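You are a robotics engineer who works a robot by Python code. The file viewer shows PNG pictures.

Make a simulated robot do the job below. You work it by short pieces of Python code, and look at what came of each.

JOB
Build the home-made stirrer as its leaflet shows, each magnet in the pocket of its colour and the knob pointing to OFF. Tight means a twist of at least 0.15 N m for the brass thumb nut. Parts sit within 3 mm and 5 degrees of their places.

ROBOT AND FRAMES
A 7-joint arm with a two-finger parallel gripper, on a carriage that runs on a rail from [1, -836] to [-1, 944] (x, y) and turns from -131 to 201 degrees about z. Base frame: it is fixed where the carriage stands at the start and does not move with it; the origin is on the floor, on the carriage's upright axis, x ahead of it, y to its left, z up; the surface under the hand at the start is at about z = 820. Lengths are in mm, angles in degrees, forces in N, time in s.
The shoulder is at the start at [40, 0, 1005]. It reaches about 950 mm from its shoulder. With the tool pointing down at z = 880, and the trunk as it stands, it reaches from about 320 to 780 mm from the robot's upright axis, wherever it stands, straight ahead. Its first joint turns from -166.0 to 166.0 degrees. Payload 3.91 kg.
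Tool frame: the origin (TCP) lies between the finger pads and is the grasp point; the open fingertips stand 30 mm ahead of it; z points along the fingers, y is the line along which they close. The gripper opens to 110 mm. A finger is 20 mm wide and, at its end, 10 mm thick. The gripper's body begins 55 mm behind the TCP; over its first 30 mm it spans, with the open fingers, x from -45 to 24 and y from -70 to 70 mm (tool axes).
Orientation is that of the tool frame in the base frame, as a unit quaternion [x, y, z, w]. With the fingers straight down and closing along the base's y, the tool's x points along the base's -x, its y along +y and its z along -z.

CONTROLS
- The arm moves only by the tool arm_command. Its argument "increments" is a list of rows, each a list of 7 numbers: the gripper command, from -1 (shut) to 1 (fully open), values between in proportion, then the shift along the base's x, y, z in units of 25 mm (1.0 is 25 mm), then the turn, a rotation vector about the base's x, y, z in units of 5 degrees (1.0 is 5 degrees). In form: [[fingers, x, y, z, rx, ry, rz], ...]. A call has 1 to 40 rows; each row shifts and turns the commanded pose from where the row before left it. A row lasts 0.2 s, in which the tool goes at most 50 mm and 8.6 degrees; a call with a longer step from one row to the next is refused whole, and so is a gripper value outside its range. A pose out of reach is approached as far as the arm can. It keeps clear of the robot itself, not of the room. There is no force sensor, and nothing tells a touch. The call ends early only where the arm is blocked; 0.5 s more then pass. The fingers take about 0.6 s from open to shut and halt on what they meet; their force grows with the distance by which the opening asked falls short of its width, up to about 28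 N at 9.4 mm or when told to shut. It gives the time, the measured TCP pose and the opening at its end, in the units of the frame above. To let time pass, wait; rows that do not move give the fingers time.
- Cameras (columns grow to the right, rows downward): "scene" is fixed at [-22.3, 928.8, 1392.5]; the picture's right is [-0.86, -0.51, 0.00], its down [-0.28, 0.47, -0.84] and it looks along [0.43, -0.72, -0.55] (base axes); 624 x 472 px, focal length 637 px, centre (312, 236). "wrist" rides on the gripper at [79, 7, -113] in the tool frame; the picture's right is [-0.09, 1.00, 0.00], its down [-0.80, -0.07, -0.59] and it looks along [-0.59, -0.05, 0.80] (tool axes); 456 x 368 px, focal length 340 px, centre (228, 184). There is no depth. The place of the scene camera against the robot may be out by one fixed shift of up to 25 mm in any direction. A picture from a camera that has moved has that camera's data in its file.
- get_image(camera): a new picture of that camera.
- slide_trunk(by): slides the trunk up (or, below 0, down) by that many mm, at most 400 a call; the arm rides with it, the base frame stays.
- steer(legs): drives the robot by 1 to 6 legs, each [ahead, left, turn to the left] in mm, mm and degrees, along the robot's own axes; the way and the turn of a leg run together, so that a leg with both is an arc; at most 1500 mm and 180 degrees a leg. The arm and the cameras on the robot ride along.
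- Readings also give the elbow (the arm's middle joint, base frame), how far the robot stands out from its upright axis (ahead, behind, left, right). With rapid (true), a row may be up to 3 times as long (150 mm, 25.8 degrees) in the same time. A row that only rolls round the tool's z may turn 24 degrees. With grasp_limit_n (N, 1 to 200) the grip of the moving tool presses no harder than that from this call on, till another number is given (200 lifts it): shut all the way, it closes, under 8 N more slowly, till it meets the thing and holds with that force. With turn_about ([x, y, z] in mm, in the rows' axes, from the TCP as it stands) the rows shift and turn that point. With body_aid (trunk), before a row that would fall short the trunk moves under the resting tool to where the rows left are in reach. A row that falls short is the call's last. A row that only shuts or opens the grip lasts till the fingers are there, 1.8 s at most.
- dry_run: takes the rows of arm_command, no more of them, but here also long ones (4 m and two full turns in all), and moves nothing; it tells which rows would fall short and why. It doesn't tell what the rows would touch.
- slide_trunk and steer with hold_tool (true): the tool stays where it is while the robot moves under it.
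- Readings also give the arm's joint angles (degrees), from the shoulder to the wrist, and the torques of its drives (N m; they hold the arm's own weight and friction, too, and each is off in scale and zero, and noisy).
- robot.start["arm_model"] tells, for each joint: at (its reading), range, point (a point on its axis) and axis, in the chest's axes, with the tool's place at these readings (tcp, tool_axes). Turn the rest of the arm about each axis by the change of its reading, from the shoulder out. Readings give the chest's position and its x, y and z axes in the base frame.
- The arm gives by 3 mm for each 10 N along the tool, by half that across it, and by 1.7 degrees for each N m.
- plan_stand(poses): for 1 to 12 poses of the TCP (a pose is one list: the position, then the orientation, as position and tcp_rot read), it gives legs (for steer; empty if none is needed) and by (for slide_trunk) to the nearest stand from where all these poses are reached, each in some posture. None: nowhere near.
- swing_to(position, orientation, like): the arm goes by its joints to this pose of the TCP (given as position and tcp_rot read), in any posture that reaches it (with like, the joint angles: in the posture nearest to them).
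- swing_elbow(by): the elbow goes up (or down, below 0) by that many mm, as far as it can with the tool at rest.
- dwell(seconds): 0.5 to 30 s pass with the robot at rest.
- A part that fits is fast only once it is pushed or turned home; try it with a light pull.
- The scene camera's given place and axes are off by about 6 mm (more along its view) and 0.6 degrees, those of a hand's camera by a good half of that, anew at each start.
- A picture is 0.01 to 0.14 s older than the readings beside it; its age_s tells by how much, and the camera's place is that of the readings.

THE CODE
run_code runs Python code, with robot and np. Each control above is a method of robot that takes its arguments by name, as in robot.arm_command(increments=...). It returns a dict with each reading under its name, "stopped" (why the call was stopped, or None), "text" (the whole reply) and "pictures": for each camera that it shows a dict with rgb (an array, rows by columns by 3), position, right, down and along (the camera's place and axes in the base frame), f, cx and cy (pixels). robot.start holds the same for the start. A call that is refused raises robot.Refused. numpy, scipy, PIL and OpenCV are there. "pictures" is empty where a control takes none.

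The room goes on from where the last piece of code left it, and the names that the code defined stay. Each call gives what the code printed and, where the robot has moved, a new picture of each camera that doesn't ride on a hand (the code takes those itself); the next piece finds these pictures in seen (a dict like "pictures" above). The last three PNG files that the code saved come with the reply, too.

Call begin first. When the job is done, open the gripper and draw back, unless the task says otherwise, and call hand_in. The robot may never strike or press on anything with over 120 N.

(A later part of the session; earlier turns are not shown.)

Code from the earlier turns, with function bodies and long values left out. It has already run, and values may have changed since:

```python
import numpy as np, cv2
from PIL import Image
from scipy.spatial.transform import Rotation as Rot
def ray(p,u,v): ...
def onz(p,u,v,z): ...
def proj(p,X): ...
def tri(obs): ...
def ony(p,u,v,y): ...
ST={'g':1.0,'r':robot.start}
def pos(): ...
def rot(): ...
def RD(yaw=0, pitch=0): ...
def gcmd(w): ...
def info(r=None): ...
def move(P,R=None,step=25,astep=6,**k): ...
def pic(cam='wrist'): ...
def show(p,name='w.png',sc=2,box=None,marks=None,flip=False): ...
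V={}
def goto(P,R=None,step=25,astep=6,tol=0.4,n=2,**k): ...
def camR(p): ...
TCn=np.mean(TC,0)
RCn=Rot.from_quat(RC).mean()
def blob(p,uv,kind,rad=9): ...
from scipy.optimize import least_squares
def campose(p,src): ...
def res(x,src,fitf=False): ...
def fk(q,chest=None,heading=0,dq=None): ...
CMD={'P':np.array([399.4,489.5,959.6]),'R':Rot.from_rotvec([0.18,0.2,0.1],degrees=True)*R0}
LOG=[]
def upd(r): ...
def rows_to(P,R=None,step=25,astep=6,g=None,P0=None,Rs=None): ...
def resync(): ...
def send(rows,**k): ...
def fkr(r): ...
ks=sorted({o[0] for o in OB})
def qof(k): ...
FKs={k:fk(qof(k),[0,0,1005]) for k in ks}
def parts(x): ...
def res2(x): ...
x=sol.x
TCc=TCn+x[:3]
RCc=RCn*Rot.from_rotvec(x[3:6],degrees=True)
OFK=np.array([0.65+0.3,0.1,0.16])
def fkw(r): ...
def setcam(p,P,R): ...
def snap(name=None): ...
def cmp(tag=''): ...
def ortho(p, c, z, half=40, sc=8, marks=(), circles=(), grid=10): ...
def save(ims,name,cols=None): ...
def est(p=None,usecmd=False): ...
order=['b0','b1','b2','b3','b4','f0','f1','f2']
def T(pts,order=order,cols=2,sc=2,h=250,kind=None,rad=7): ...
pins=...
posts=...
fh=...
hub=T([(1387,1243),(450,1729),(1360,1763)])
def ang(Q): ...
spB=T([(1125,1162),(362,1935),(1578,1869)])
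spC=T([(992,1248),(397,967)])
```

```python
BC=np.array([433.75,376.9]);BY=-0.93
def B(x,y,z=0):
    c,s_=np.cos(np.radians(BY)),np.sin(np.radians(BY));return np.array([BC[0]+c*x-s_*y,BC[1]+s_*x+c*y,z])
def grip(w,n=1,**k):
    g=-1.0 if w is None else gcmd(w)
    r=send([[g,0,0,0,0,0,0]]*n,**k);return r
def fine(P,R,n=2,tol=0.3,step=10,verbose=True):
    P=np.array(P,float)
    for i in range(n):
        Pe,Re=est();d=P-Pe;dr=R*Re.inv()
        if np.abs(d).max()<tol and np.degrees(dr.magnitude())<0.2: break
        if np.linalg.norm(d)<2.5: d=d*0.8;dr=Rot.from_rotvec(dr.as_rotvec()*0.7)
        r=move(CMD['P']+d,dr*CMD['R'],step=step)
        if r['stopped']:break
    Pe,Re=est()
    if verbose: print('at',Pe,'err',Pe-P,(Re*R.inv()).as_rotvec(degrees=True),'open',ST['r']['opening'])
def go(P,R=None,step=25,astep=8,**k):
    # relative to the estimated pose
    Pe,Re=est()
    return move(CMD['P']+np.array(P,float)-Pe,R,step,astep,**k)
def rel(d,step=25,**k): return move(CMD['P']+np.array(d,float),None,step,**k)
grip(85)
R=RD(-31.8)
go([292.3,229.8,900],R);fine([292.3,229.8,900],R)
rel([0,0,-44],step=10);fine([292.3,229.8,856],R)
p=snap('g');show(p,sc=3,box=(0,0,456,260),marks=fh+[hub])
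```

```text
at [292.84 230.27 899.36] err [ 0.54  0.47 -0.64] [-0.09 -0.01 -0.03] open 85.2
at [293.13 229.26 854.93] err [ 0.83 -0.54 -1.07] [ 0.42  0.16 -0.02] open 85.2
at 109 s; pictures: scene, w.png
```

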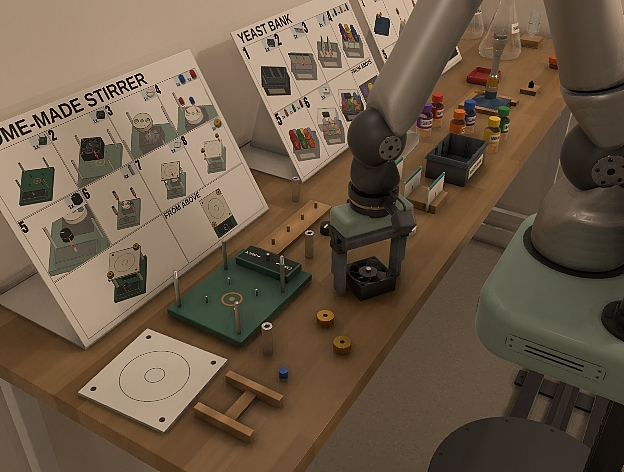

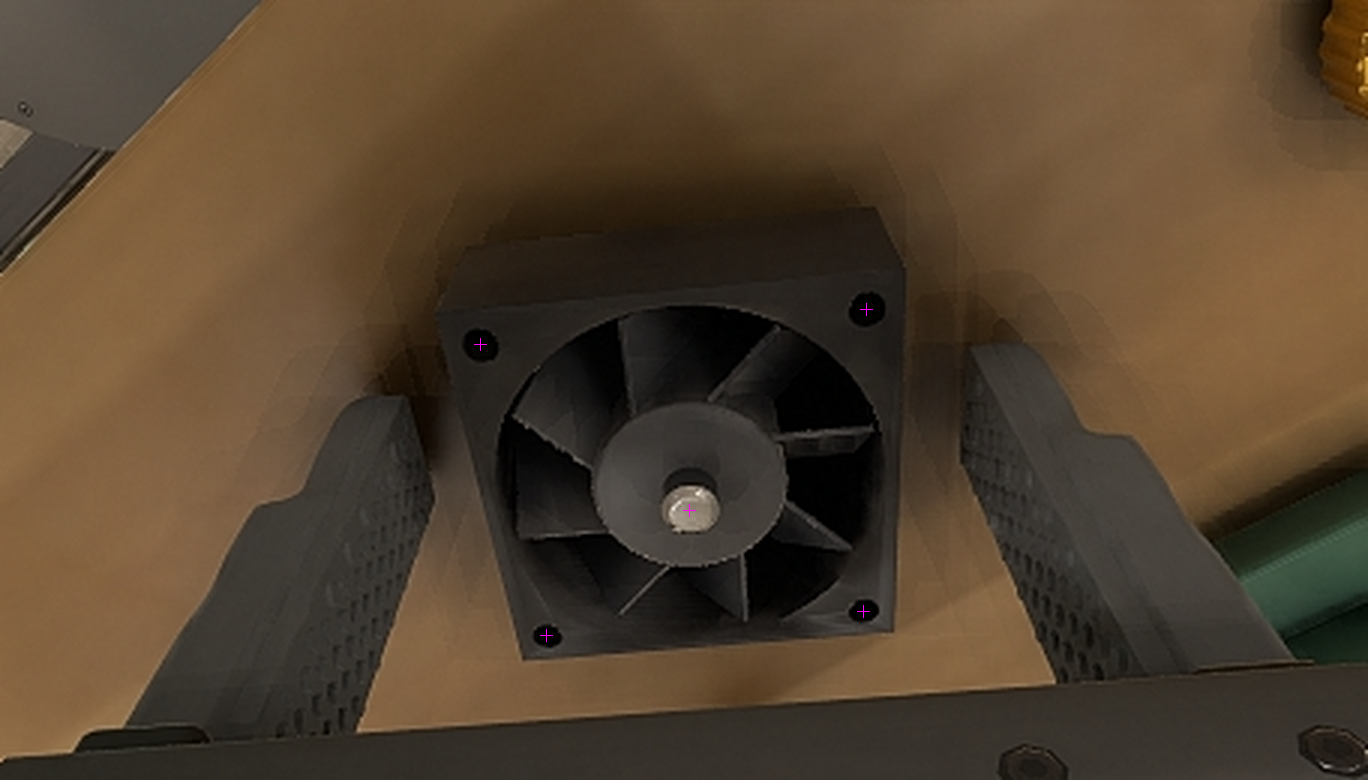

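```python
def hist(n):
    for l in LOG[-n:]:
        r=l['r'];Pf,Rf=fkw(r)
        print(r['time'],'cmd',l['P'],'fk',Pf,'read',r['position'],'rcmd',(l['R']*R.inv()).as_rotvec(degrees=True),'rfk',(Rf*R.inv()).as_rotvec(degrees=True),r['joint angles'],r['opening'])
upd(robot.dwell(seconds=1.0))
send([[ST['g'],0,0,0,0,0,0]]*2)
hist(9)
```

```text
103.4 cmd [298. 250. 930.] fk [297.25 249.56 929.31] read [297.7, 249.8, 930.3] rcmd [ -0.   -0.  -58.2] rfk [ -0.19   0.1  -58.37] [-28.2, 8.2, 17.0, 130.1, -3.5, 42.3, 137.8] 85.2
105.4 cmd [292.87 230.18 900.54] fk [292.02 228.99 900.3 ] read [292.5, 229.1, 900.9] rcmd [ 0.  0. -0.] rfk [-0.12 -0.01  0.31] [-17.3, 10.2, 26.8, 134.8, -7.9, 36.4, 81.6] 85.2
105.8 cmd [292.94 230.8  900.23] fk [292.23 229.98 900.72] read [290.9, 229.3, 899.2] rcmd [ 0.06  0.03 -0.2 ] rfk [-0.05 -0.09  0.  ] [-17.4, 10.2, 26.8, 134.7, -7.9, 36.4, 82.0] 85.2
106.5 cmd [293.09 230.73 899.88] fk [292.79 230.34 899.48] read [292.5, 229.8, 898.9] rcmd [ 0.12  0.09 -0.22] rfk [-0.08 -0.03 -0.04] [-17.5, 10.5, 26.7, 134.6, -8.1, 36.3, 82.2] 85.2
107.9 cmd [293.09 230.73 855.88] fk [292.52 230.48 856.08] read [291.1, 230.0, 856.8] rcmd [ 0.12  0.09 -0.22] rfk [-0.07 -0.03 -0.01] [-20.9, 16.9, 23.6, 136.3, -14.1, 28.9, 87.8] 85.2
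108.1 cmd [293.03 230.24 855.73] fk [292.62 230.48 856.08] read [291.1, 230.0, 856.9] rcmd [ 0.2   0.11 -0.24] rfk [-0.07 -0.03 -0.01] [-20.9, 16.9, 23.6, 136.3, -14.1, 28.9, 87.8] 85.2
108.5 cmd [292.9  229.74 855.57] fk [293.09 229.21 854.96] read [292.7, 229.4, 854.9] rcmd [ 0.24  0.15 -0.21] rfk [ 0.39  0.18 -0.02] [-20.2, 17.0, 23.8, 136.5, -13.5, 28.4, 86.8] 85.2
109.5 cmd [292.9  229.74 855.57] fk [292.58 229.41 855.02] read [292.5, 229.5, 854.9] rcmd [ 0.24  0.15 -0.21] rfk [0.33 0.25 0.07] [-20.2, 17.0, 23.9, 136.5, -13.5, 28.5, 86.8] 85.2
110.0 cmd [292.9  229.74 855.57] fk [292.58 229.41 855.02] read [292.5, 229.5, 854.9] rcmd [ 0.24  0.15 -0.21] rfk [0.33 0.25 0.07] [-20.2, 17.0, 23.9, 136.5, -13.5, 28.5, 86.8] 85.2
at 110 s; pictures: scene
```

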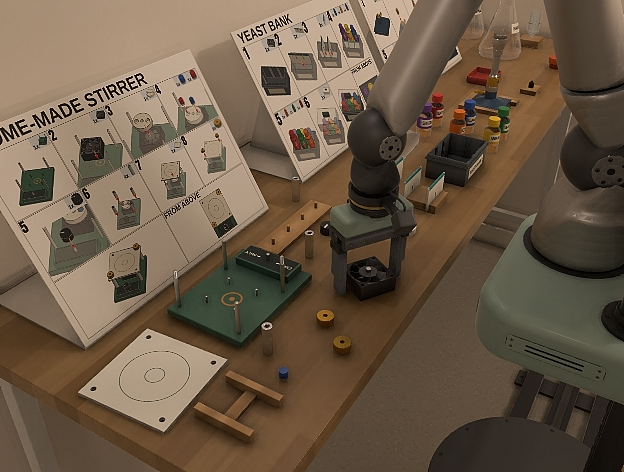

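```python
def hold(n=2): return [[ST['g'],0,0,0,0,0,0]]*n
def move(P,R=None,step=25,astep=6,settle=1,**k):
    return send(rows_to(P,R,step,astep)+hold(settle),**k)
def fine(P,R,n=2,tol=0.35,step=10,verbose=True):
    P=np.array(P,float)
    for i in range(n):
        Pe,Re=est();d=P-Pe;dr=R*Re.inv()
        if np.abs(d).max()<tol and np.degrees(dr.magnitude())<0.25: break
        if np.linalg.norm(d)<2.5: d=d*0.7;dr=Rot.from_rotvec(dr.as_rotvec()*0.5)
        r=move(CMD['P']+d,dr*CMD['R'],step=step,settle=2)
        if r['stopped']:break
    Pe,Re=est()
    if verbose: print('at',Pe,'err',Pe-P,(Re*R.inv()).as_rotvec(degrees=True),'open',ST['r']['opening'])
def toolcam(p):
    q=dict(p);M=RCc.as_matrix();q['position']=TCc;q['right'],q['down'],q['along']=M[:,0],M[:,1],M[:,2];return q
grip(None,grasp_limit_n=18);send(hold(2));cmp()
p=snap('fg0')
def fanpose(p,guess):
    # guess: hole positions in tool frame
    q=toolcam(p);uv=[blob(p,proj(q,X),'dark',rad=10) for X in guess];print(uv)
    def f(x):
        c=np.array([[1,1],[1,-1],[-1,-1],[-1,1]])*24.95
        Rr=Rot.from_rotvec(x[3:],degrees=True)
        X=np.array([Rr.apply([*(np.sign(g[:2])*24.95),0]) for g in guess])+x[:3]
        return np.concatenate([proj(q,X[i])-uv[i] for i in range(4) if uv[i] is not None]+[x[3:5]*0.15])
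    s_=least_squares(f,np.r_[np.mean(guess,0),0,0,0]);print('fan in tool',s_.x,s_.fun);return s_.x
gs=[p['RR'].inv().apply(X-p['P']) for X in fh];print(gs)
fanpose(p,gs)
rel([0,0,30],step=8);rel([0,0,50]);cmp()
p=snap('fg1');fx=fanpose(p,gs);show(p,sc=3,box=(0,0,456,260))
```

```text
t 112.1 cmd [292.9  229.74 855.57] est-cmd [-0.22 -0.3  -0.59] rot [0.13 0.06 0.27] open 59.2 q [-20.2, 17.0, 23.9, 136.5, -13.5, 28.5, 86.8] 
[array([-24.4 , -24.91,   9.83]), array([ 25.43, -24.89,  10.09]), array([25.38, 24.94, 10.25]), array([-24.44,  24.91,   9.87])]
[array([182.6 , 212.47]), array([160.73, 115.69]), array([289.31, 103.75]), array([287.89, 204.18])]
fan in tool [ 0.44  0.13 10.14  0.32 -0.38  0.02] [ 0.01  0.02 -0.02 -0.04 -0.01  0.04  0.02 -0.03  0.05 -0.06]
 t 114.2 cmd [292.9  229.74 935.57] est-cmd [-1.15 -0.34  0.27] rot [0.11 0.11 0.22] open 59.2 q [-15.7, 5.3, 27.5, 132.8, -3.0, 42.5, 77.1] 
[array([182.67, 212.49]), array([160.62, 115.54]), array([289.23, 103.8 ]), array([287.92, 204.23])]
fan in tool [ 0.46  0.11 10.11  0.15 -0.44 -0.03] [-0.05 -0.04  0.02  0.04 -0.01 -0.03  0.03  0.02  0.02 -0.07]
at 114 s; pictures: scene, w.png
```

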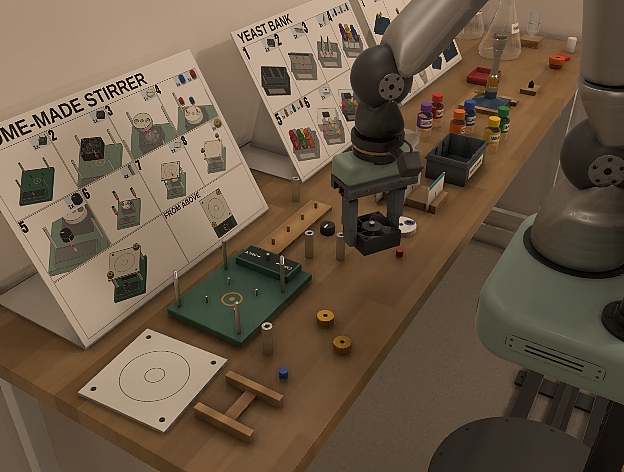

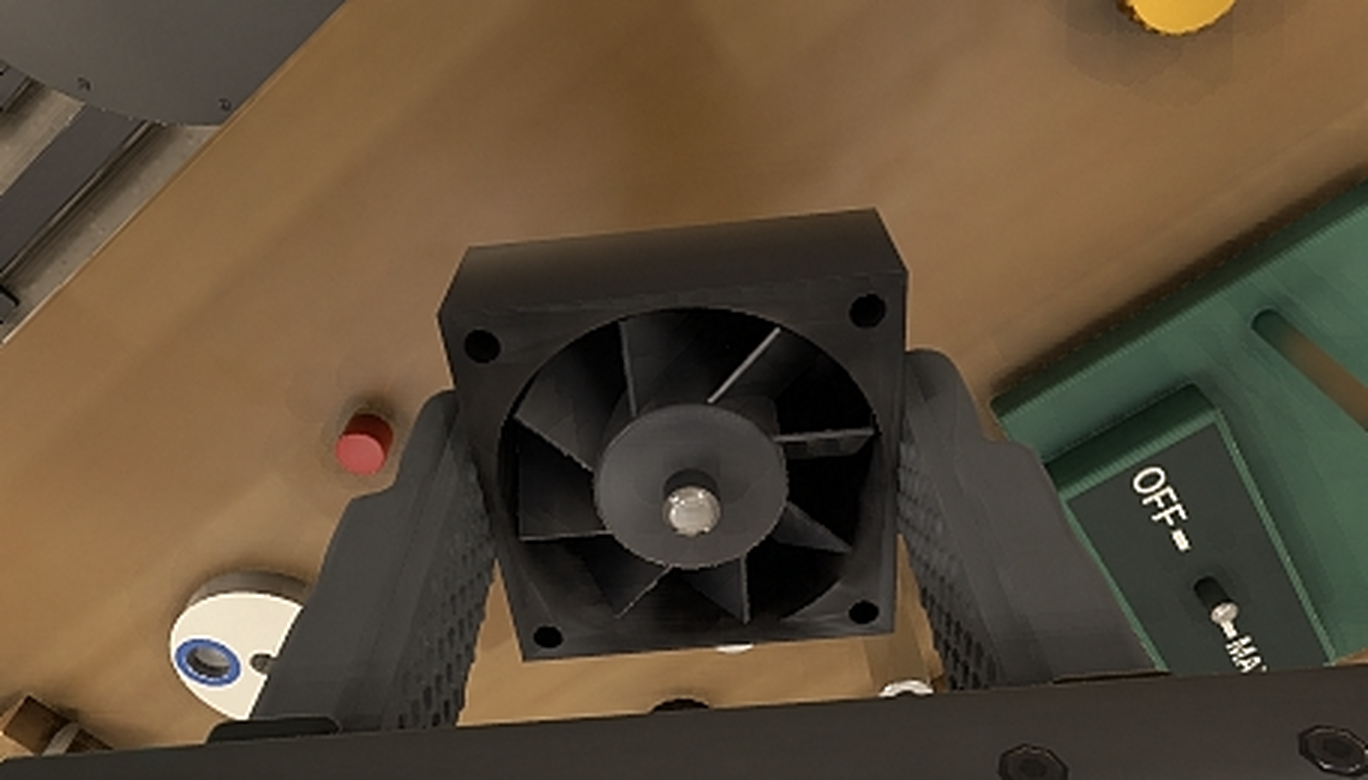

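```python
R=RD(BY);Pt=np.array([434.05,376.8,868.1])
rel([0,0,15]);go([Pt[0],Pt[1],950],R);cmp()
go([Pt[0],Pt[1],900],R,step=12);fine([Pt[0],Pt[1],900],R)
go([Pt[0],Pt[1],882],None,step=6);fine([Pt[0],Pt[1],882],R)
p=snap('fp');print(p['P']);show(p,sc=3,box=(0,0,456,260),marks=pins+posts+[B(-52,-52,833),B(-52,52,833),B(52,52,833),B(52,-52,833)]);fanpose(p,gs)
show(pic('scene'),'s.png',sc=5,box=(150,180,350,360))
```

```text
t 117.1 cmd [434.75 376.75 949.55] est-cmd [ 0.18 -0.73 -0.66] rot [ 0.2   0.07 -0.07] open 59.2 q [-23.0, 32.4, 28.6, 93.0, -17.2, 58.9, 57.8] 
at [434.06 376.68 899.65] err [ 0.01 -0.12 -0.35] [-0.07 -0.1   0.26] open 59.2
at [434.83 376.42 882.58] err [ 0.78 -0.38  0.58] [-0.06 -0.11  0.23] open 59.2
[434.44 376.51 882.64]
[array([182.53, 212.44]), array([160.69, 115.64]), array([289.2 , 103.55]), array([287.78, 204.19])]
fan in tool [ 0.45  0.1  10.19  0.37 -0.49  0.03] [ 0.01  0.06 -0.03 -0.09 -0.02  0.11  0.05 -0.08  0.06 -0.07]
at 122 s; pictures: scene, w.png, s.png
```

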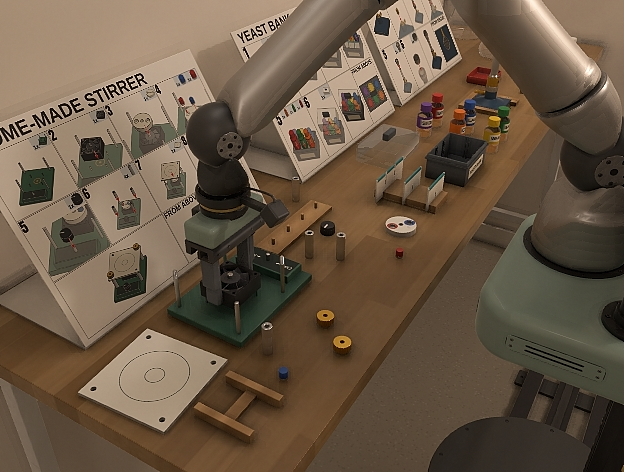

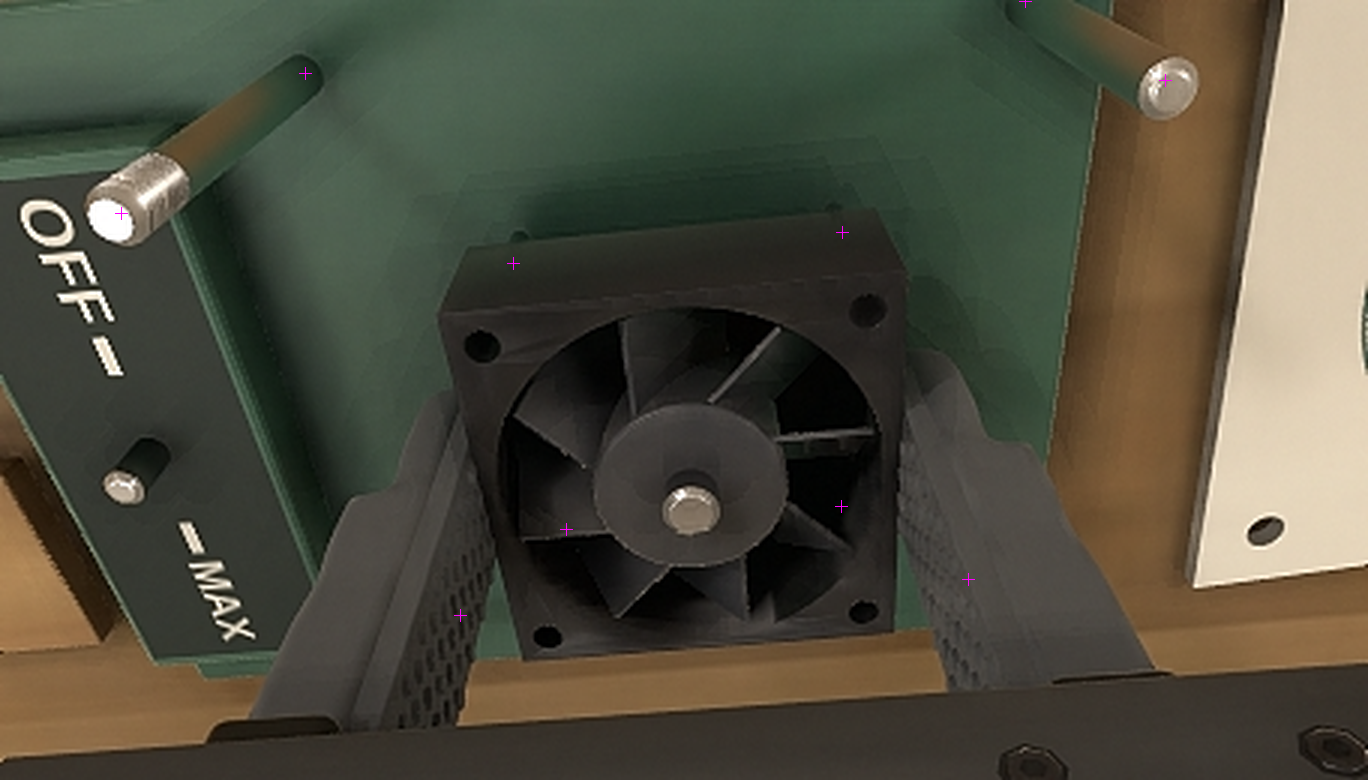

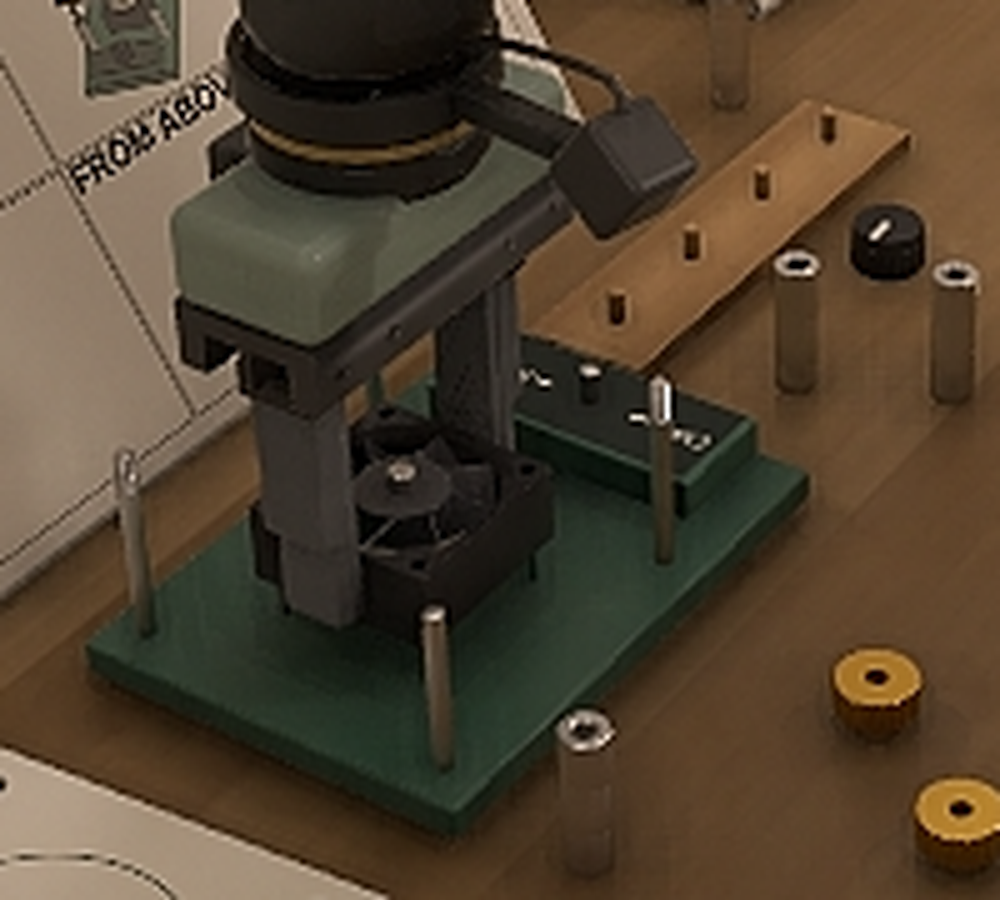

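```python
def down(zend,dz=2.0,lag=1.6,xy=None,verbose=True,cb=None):
    off=est()[0][2]-CMD['P'][2]
    while True:
        zc=CMD['P'][2]+off
        if zc<=zend+1e-6: return False
        d=np.array([0,0,-min(dz,zc-zend)])
        if xy is not None:
            e=np.array(xy)-est()[0][:2];d[:2]=np.clip(0.4*e,-.4,.4)
        r=move(CMD['P']+d,None,step=2.5,settle=1)
        Pe,Re=est();l=Pe[2]-(CMD['P'][2]+off)
        if verbose: print(' z',Pe,'lag %.2f'%l,(Re*CMD['R'].inv()).as_rotvec(degrees=True),r['opening'],r['joint torques'][1:4], cb() if cb else '')
        if l>lag or r['stopped']: return True
def fcb():
    p=snap();q=toolcam(p);return blob(p,proj(q,gs[1]),'dark',rad=12)
down(866,xy=Pt[:2],cb=fcb)
p=snap('fp');print(p['P']);show(p,sc=3,box=(0,0,456,260));fanpose(p,gs)
```

```text
z [434.25 377.42 880.5 ] lag -0.08 [ 0.01 -0.11  0.37] 59.2 [-19.79, 2.66, -6.33] [160.7  115.66]
 z [433.25 377.36 877.85] lag -0.73 [ 0.01 -0.12  0.35] 59.2 [-19.87, 3.54, -6.67] [160.69 115.66]
 z [434.34 376.29 875.88] lag -0.70 [ 0.04 -0.12  0.34] 59.2 [-19.88, 3.22, -6.49] [160.71 115.67]
 z [433.25 377.13 873.7 ] lag -0.87 [-0.02 -0.03  0.38] 59.2 [-20.58, 3.48, -6.65] [160.69 115.68]
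 z [433.4  377.53 871.63] lag -0.95 [ 0.04 -0.08  0.37] 59.2 [-20.25, 3.27, -6.13] [160.68 115.67]
 z [434.66 376.32 870.84] lag 0.26 [ 0.08 -0.17  0.38] 59.2 [-19.78, 2.82, -6.0] [160.7  115.69]
 z [434.15 376.65 868.93] lag 0.36 [0.08 0.01 0.4 ] 59.2 [-18.29, 3.24, -6.07] [160.67 115.65]
 z [434.36 377.01 868.74] lag 2.16 [0.2  0.12 0.39] 59.2 [-16.42, 2.41, -4.7] [160.66 115.66]
[434.13 376.94 868.86]
[array([182.54, 212.48]), array([160.68, 115.67]), None, array([287.77, 204.18])]
fan in tool [ 0.39  0.08 10.21  0.29 -0.4   0.04] [-0.01 -0.01 -0.    0.01  0.01  0.    0.04 -0.06]
at 127 s; pictures: scene, w.png
```

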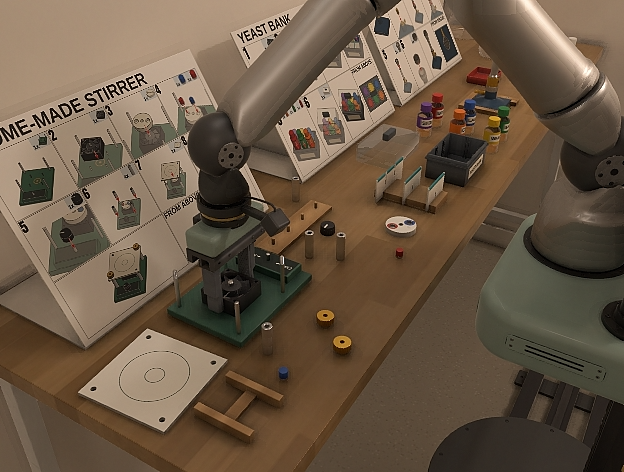

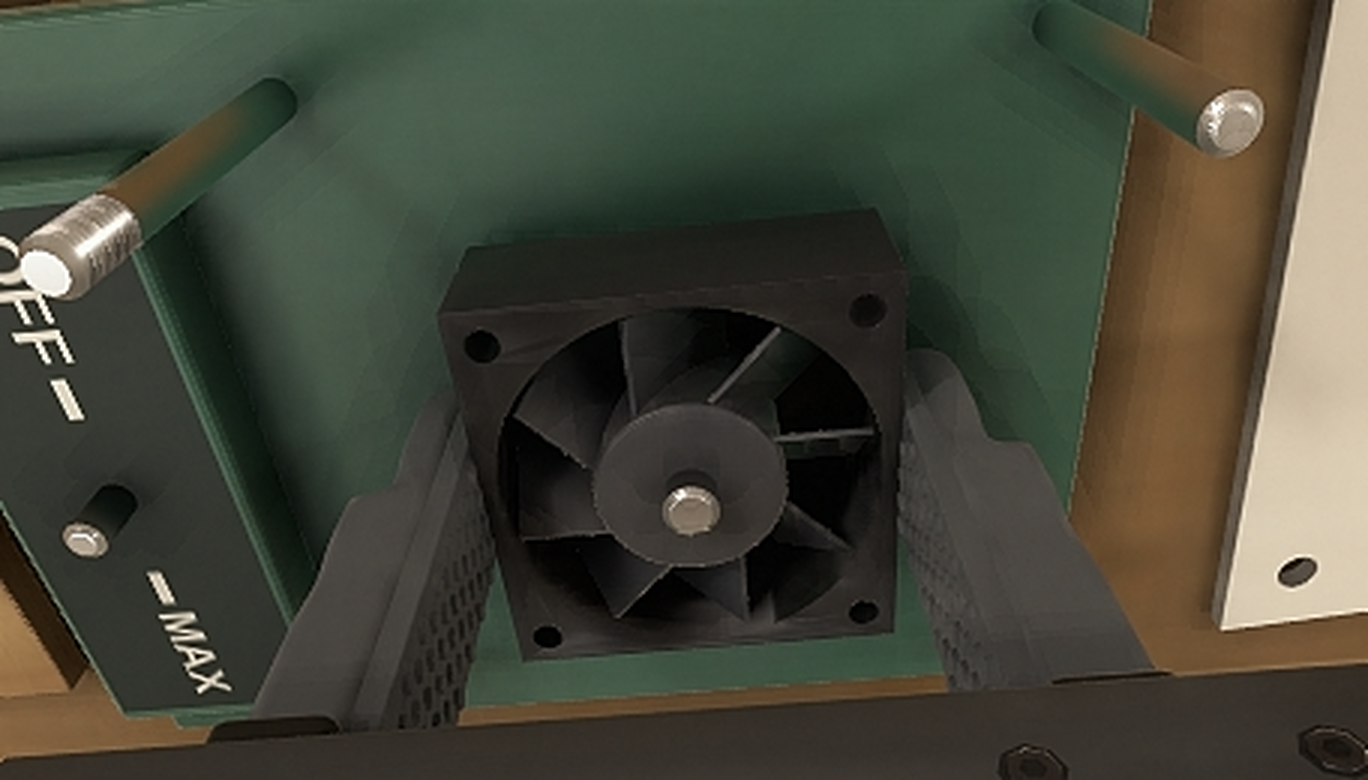

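```python
rel([0,0,-2.0],step=1,settle=2);cmp();print(ST['r']['joint torques'],fcb())
rel([0,0,3.5],step=2,settle=2);cmp()
grip(80,grasp_limit_n=200);send(hold(1));rel([0,0,25],step=10);rel([0,0,50]);cmp();p=snap('k0')
fh2=[B(a*25,b*25,858.7) for a in(-1,1) for b in (-1,1)]
move([433,395,945],RD(-90),astep=8);snap('k1')
for X in fh2:
    o=[(V[k],*blob(V[k],proj(V[k],X),'dark',rad=8)) for k in ['k0','k1'] if blob(V[k],proj(V[k],X),'dark',rad=8) is not None]
    if len(o)>1: print(X,tri(o))
save([ortho(V[k],BC,858.7,40,8,marks=fh2) for k in ['k0','k1']],'a.png')
```

```text
t 127.6 cmd [434.63 377.09 864.42] est-cmd [-0.27 -0.08  4.3 ] rot [0.17 0.12 0.39] open 59.2 q [-24.5, 38.9, 26.6, 96.5, -21.4, 49.7, 60.7] 
[-0.31, -15.94, 2.79, -4.16, -0.14, -0.26, 0.08] [160.47 115.75]
 t 128.5 cmd [434.63 377.09 867.92] est-cmd [-0.66 -0.31  0.98] rot [0.11 0.05 0.35] open 59.2 q [-24.6, 38.8, 26.5, 96.6, -21.4, 49.7, 60.8] 
 t 131.2 cmd [434.63 377.09 942.92] est-cmd [-0.92 -0.3  -0.1 ] rot [ 0.21  0.04 -0.17] open 80.1 q [-23.3, 32.8, 28.4, 93.4, -17.5, 58.2, 58.4] 
[408.35 352.31 858.7 ] (array([408.49, 351.73, 858.3 ]), [array([-0.4,  0.7]), array([-0.5, -0.4])])
[409.16 402.3  858.7 ] (array([409.48, 402.02, 859.34]), [array([-0.4,  0.6]), array([-0.5, -0.4])])
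[458.34 351.5  858.7 ] (array([458.4 , 350.91, 858.45]), [array([-0.3,  0.4]), array([-0.3, -0.3])])
[459.15 401.49 858.7 ] (array([459.24, 400.91, 858.61]), [array([-0.4,  0.5]), array([-0.5, -0.5])])
at 134 s; pictures: scene, a.png
```

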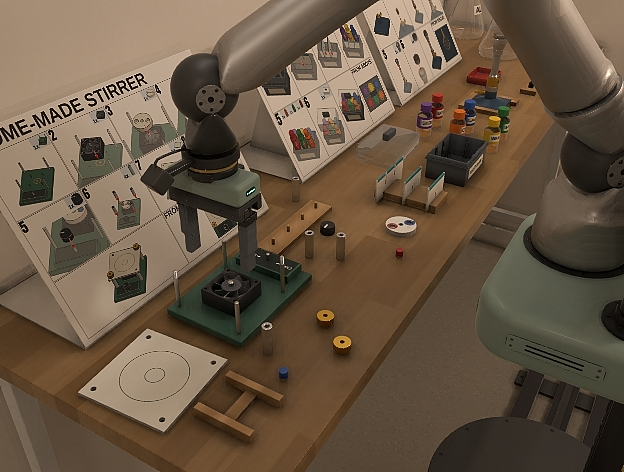

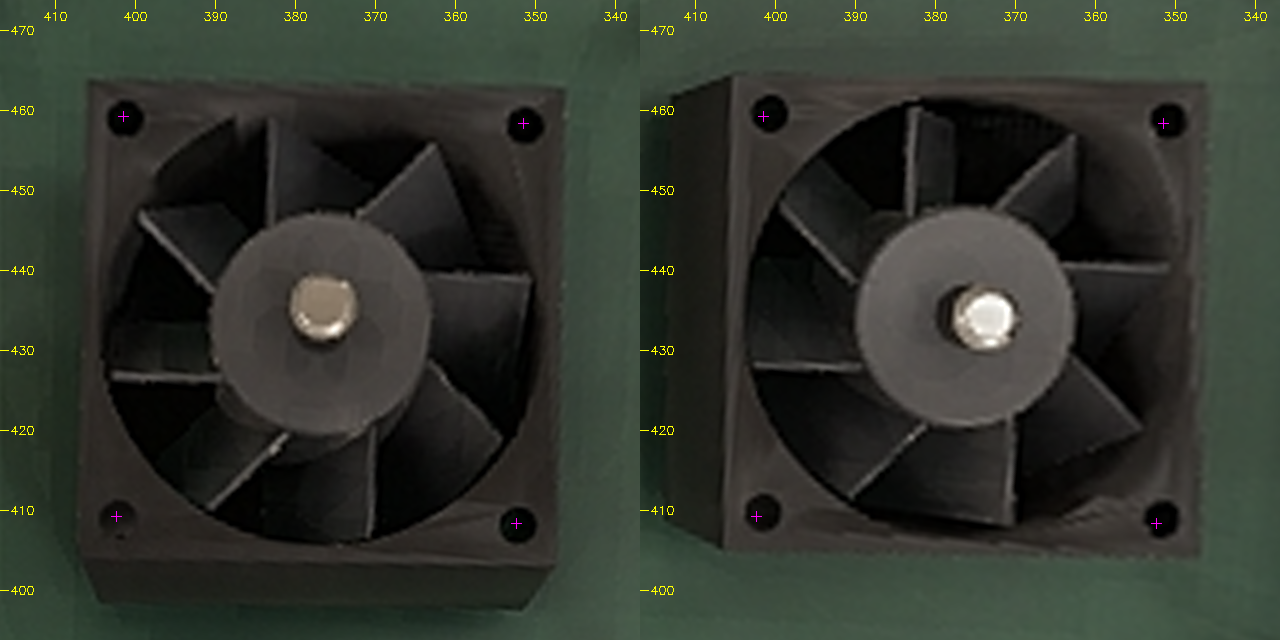

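```python
move([380,250,960],RD(-90))
for nm,(x_,y_,z_,yaw,pit) in dict(e0=(315,120,935,-90,0),e1=(305,90,935,0,0),e2=(310,85,945,70,0),e3=(400,140,935,0,0),e4=(410,165,935,-90,0),e5=(470,120,945,-45,0)).items():
    r=move([x_,y_,z_],RD(yaw,pit),astep=8);cmp(nm);snap(nm)
    if r['stopped']:break
order=['e0','e1','e2','e3','e4','e5']
save([cv2.resize(V[k]['rgb'][:250],None,fx=2,fy=2,interpolation=cv2.INTER_CUBIC) for k in order],'a.png',2)
```

```text
e0 t 137.5 cmd [315. 120. 935.] est-cmd [-0.77 -0.08 -0.37] rot [0.3  0.14 0.32] open 80.1 q [-21.7, -0.7, 1.7, 139.5, 0.5, 41.2, 112.7] 
e1 t 140.3 cmd [305.  90. 935.] est-cmd [ 0.57  0.19 -0.66] rot [-0.1   0.06  0.4 ] open 80.1 q [-21.1, -3.3, -2.2, 142.4, -0.3, 41.0, 18.7] 
e2 t 142.4 cmd [310.  85. 945.] est-cmd [ 1.37 -0.59 -1.45] rot [-0.05  0.11  0.17] open 80.1 q [-23.3, -4.0, -5.8, 141.1, -0.6, 43.0, -52.2] 
e3 t 144.9 cmd [400. 140. 935.] est-cmd [ 1.24 -0.84 -0.84] rot [0.03 0.28 0.07] open 80.1 q [-26.8, 11.0, -6.3, 124.9, 1.9, 44.4, 19.2] 
e4 t 147.6 cmd [410. 165. 935.] est-cmd [ 0.75 -1.08 -1.05] rot [ 0.24  0.32 -0.23] open 80.1 q [-39.4, 13.8, -17.5, 121.7, 6.2, 45.5, 108.2] 
e5 t 149.2 cmd [470. 120. 945.] est-cmd [ 0.82 -0.47  0.04] rot [0.41 0.07 0.06] open 80.1 q [-25.2, 17.6, -11.5, 113.5, 5.1, 49.3, 55.8]
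at 149 s; pictures: scene, a.png
```

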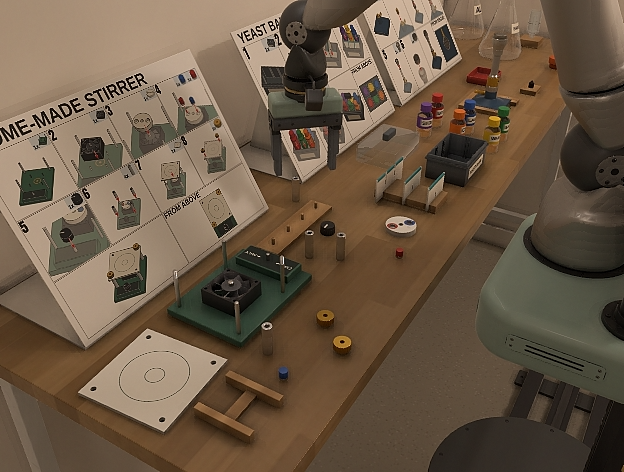

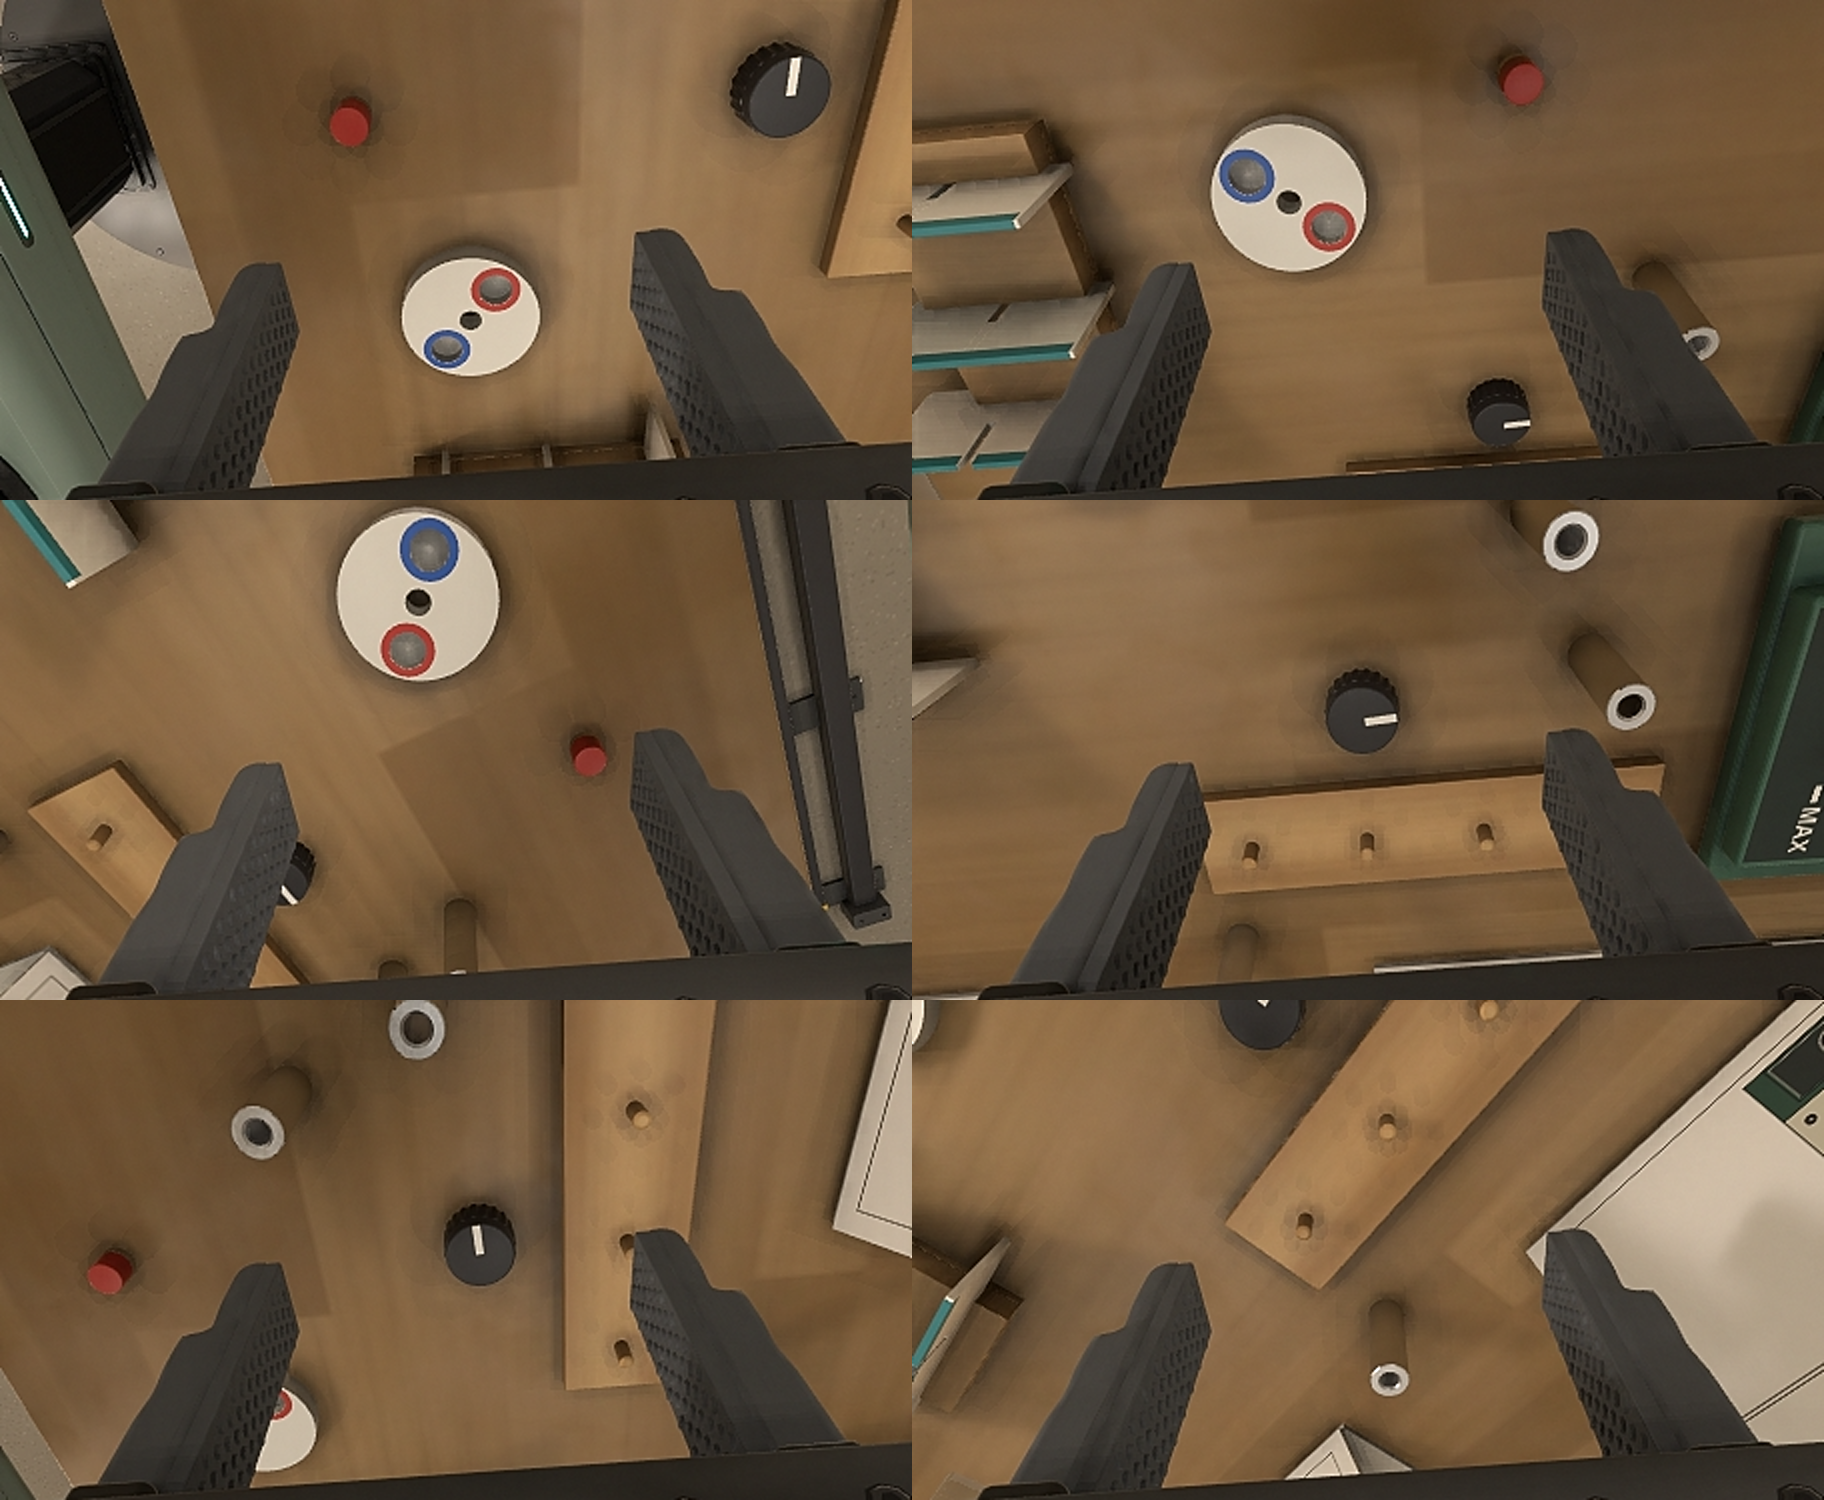

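```python
from scipy.ndimage import map_coordinates, gaussian_filter1d
def edgepts(p,c,r,w=1.5,sign=0,n=48,arc=None,chan=None,thr=4,axes=None):
    im=p['rgb'].astype(float);out=[]
    e1,e2=(np.array([1.,0,0]),np.array([0,1.,0])) if axes is None else axes
    t=np.linspace(-w,w,41)
    for a in np.linspace(0,2*np.pi,n,endpoint=False):
        if arc is not None and abs((np.degrees(a)-arc[0]+180)%360-180)>arc[1]: continue
        X=np.array(c)+np.outer(r+t,np.cos(a)*e1+np.sin(a)*e2);uv=proj(p,X)
        if uv.min()<1 or uv[:,0].max()>455: continue
        s=np.stack([map_coordinates(im[...,k],[uv[:,1]-.5,uv[:,0]-.5],order=1) for k in range(3)],1)
        if chan is not None: s=(s@np.array(chan,float))[:,None]
        g=gaussian_filter1d(s,2.5,axis=0,order=1,mode='nearest')*40/(2*w)
        g=np.linalg.norm(g,axis=1) if sign==0 else sign*g.mean(1)
        i=int(np.argmax(g))
        if i<2 or i>38 or g[i]<thr: continue
        m=(g>0.6*g[i])&(np.abs(np.arange(41)-i)<9);tt=(t[m]*(g[m]-.6*g[i])).sum()/(g[m]-.6*g[i]).sum()
        out.append(proj(p,np.array(c)+(r+tt)*(np.cos(a)*e1+np.sin(a)*e2)))
    return np.array(out)
def circ(ps,c,r,fixz=False,fixr=False,w=(2.0,1.2,1.0),verbose=True,**k):
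    x=np.array([*c,r],float)
    for ww in w:
        E=[edgepts(p,x[:3],x[3],ww,**k) for p in ps]
        def f(y):
            o=[]
            for p,e in zip(ps,E):
                for u,v in e: o.append(np.linalg.norm(onz(p,u,v,y[2])[:2]-y[:2])-y[3])
            return np.array(o+[(y[2]-c[2])*(100 if fixz else 1e-3),(y[3]-r)*(100 if fixr else 1e-3)])
        s_=least_squares(f,x,loss='soft_l1',f_scale=0.15);x=s_.x
    if verbose: print('circle',x,'n',[len(e) for e in E],'mad %.2f'%np.median(np.abs(s_.fun)))
    return x
d0=T([(471,320),(1289,202),(418,602)],order,kind='dark',rad=12)
ps=[V[k] for k in ['e0','e1','e2']]
disc=circ(ps,d0,25,sign=-1);dh=circ(ps,d0,4.2,sign=1)
r0=T([(496,289),(1329,226),(408,650)],order);b0=T([(447,349),(1247,176),(429,549)],order)
rp=circ(ps,r0,8.5,sign=1,chan=(0,1,0));bp=circ(ps,b0,8.5,sign=1,chan=(1,0,0))
print(np.degrees(np.arctan2(*(rp-bp)[1::-1])),np.linalg.norm((rp-bp)[:2]))
red0=T([(350,126),(1523,84),(589,760),(107,1274)],order)
kn0=T([(788,95),(1502,420),(1363,720),(480,1253)],order)
spB=circ([V[k] for k in ['e3','e4','f0','f1','f2']],spB,7,sign=-1);spC=circ([V[k] for k in ['e3','e4','f0','b2']],spC,7,sign=-1)
print(onz(V['e5'],(1389-912)/2,380/2,865))
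save([ortho(V[k],disc,disc[2],32,8,circles=[(disc[0],disc[1],disc[3]),(dh[0],dh[1],dh[3])]) for k in ['e0','e1','e2']]+[ortho(V[k],kn0,kn0[2],16,16,grid=5) for k in ['e0','e3','e4']],'a.png',3)
```

```text
[314.17  61.99 828.8 ] [-0.  -0.1 -0.4 -0.1 -0.   0.4]
circle [314.17  62.03 829.01  26.06] n [48, 48, 48] mad 0.15
circle [314.17  62.02 829.04   4.16] n [48, 48, 48] mad 0.12
[324.38  74.37 828.07] [-0.1 -0.2 -0.3  0.1  0.   0.1]
[304.02  49.43 828.28] [ 0.1 -0.1 -0.6 -0.2  0.1  0.5]
circle [324.32  74.37 829.13   9.06] n [48, 48, 48] mad 0.12
circle [304.01  49.64 829.18   9.05] n [48, 48, 48] mad 0.13
50.61078981766378 31.997762147963314
[282.22 138.64 830.52] [ 0.3 -1.1 -0.2 -0.5  0.3  0.2  0.4  0.9]
[415.78 135.96 832.5 ] [-0.6 -0.1 -0.2  0.8 -0.2 -0.5  0.1 -0.4]
circle [359.73 192.47 865.05   6.83] n [48, 48, 48, 48, 48] mad 0.30
circle [405.02 213.45 864.75   6.79] n [48, 36, 48, 48] mad 0.24
[518.95  73.26 865.  ]
at 149 s; pictures: a.png
```

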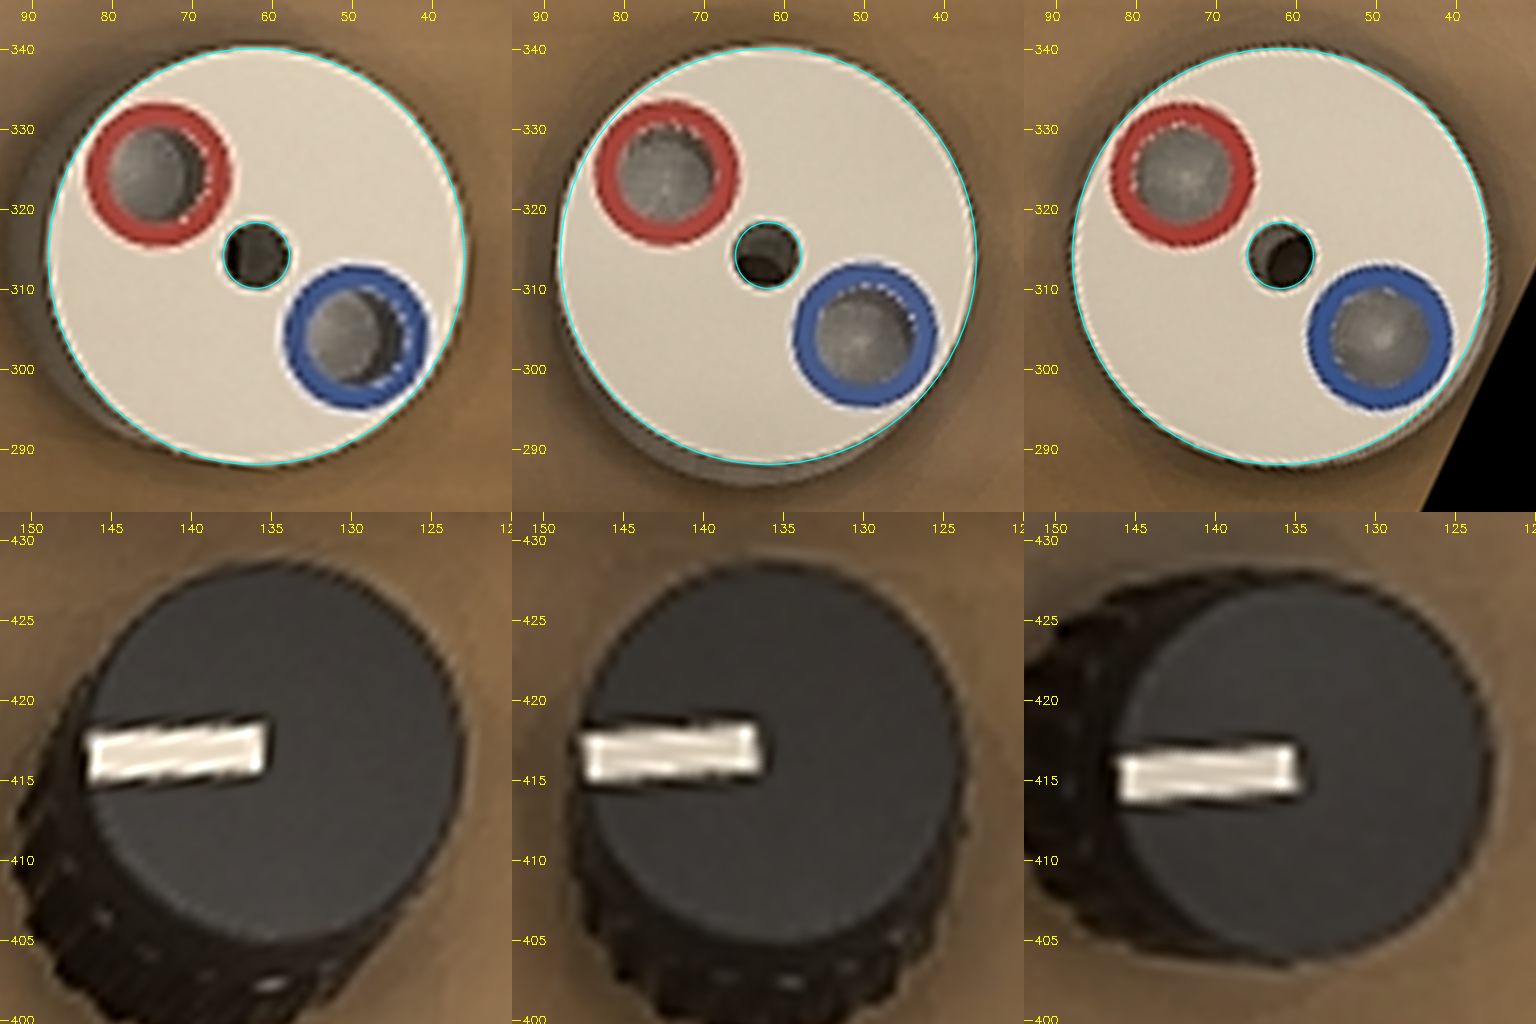

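```python
print(onz(V['e0'],415/2,458/2,835),onz(V['e1'],(1045-912)/2,122/2,835),onz(V['e1'],(1020-912)/2,225/2,870))
R=RD(-39.4)
go([314.2,62,940],R);grip(72)
go([314.2,62,880],R,step=15);fine([314.2,62,880],R)
go([314.2,62,856],None,step=6);fine([314.2,62,851.5],R)
p=snap('g');show(p,sc=3,box=(0,0,456,260),marks=[disc[:3],rp[:3],bp[:3]]);print(p['P'])
```

```text
[285.33  -1.2  835.  ] [279.66  -6.84 835.  ] [297.51  -7.16 870.  ]
at [313.93  62.33 879.88] err [-0.27  0.33 -0.12] [0.18 0.08 0.09] open 72.3
at [314.01  62.   851.03] err [-0.19 -0.   -0.47] [-0.47  0.2   0.19] open 72.3
[313.97  62.13 851.15]
at 156 s; pictures: scene, w.png
```

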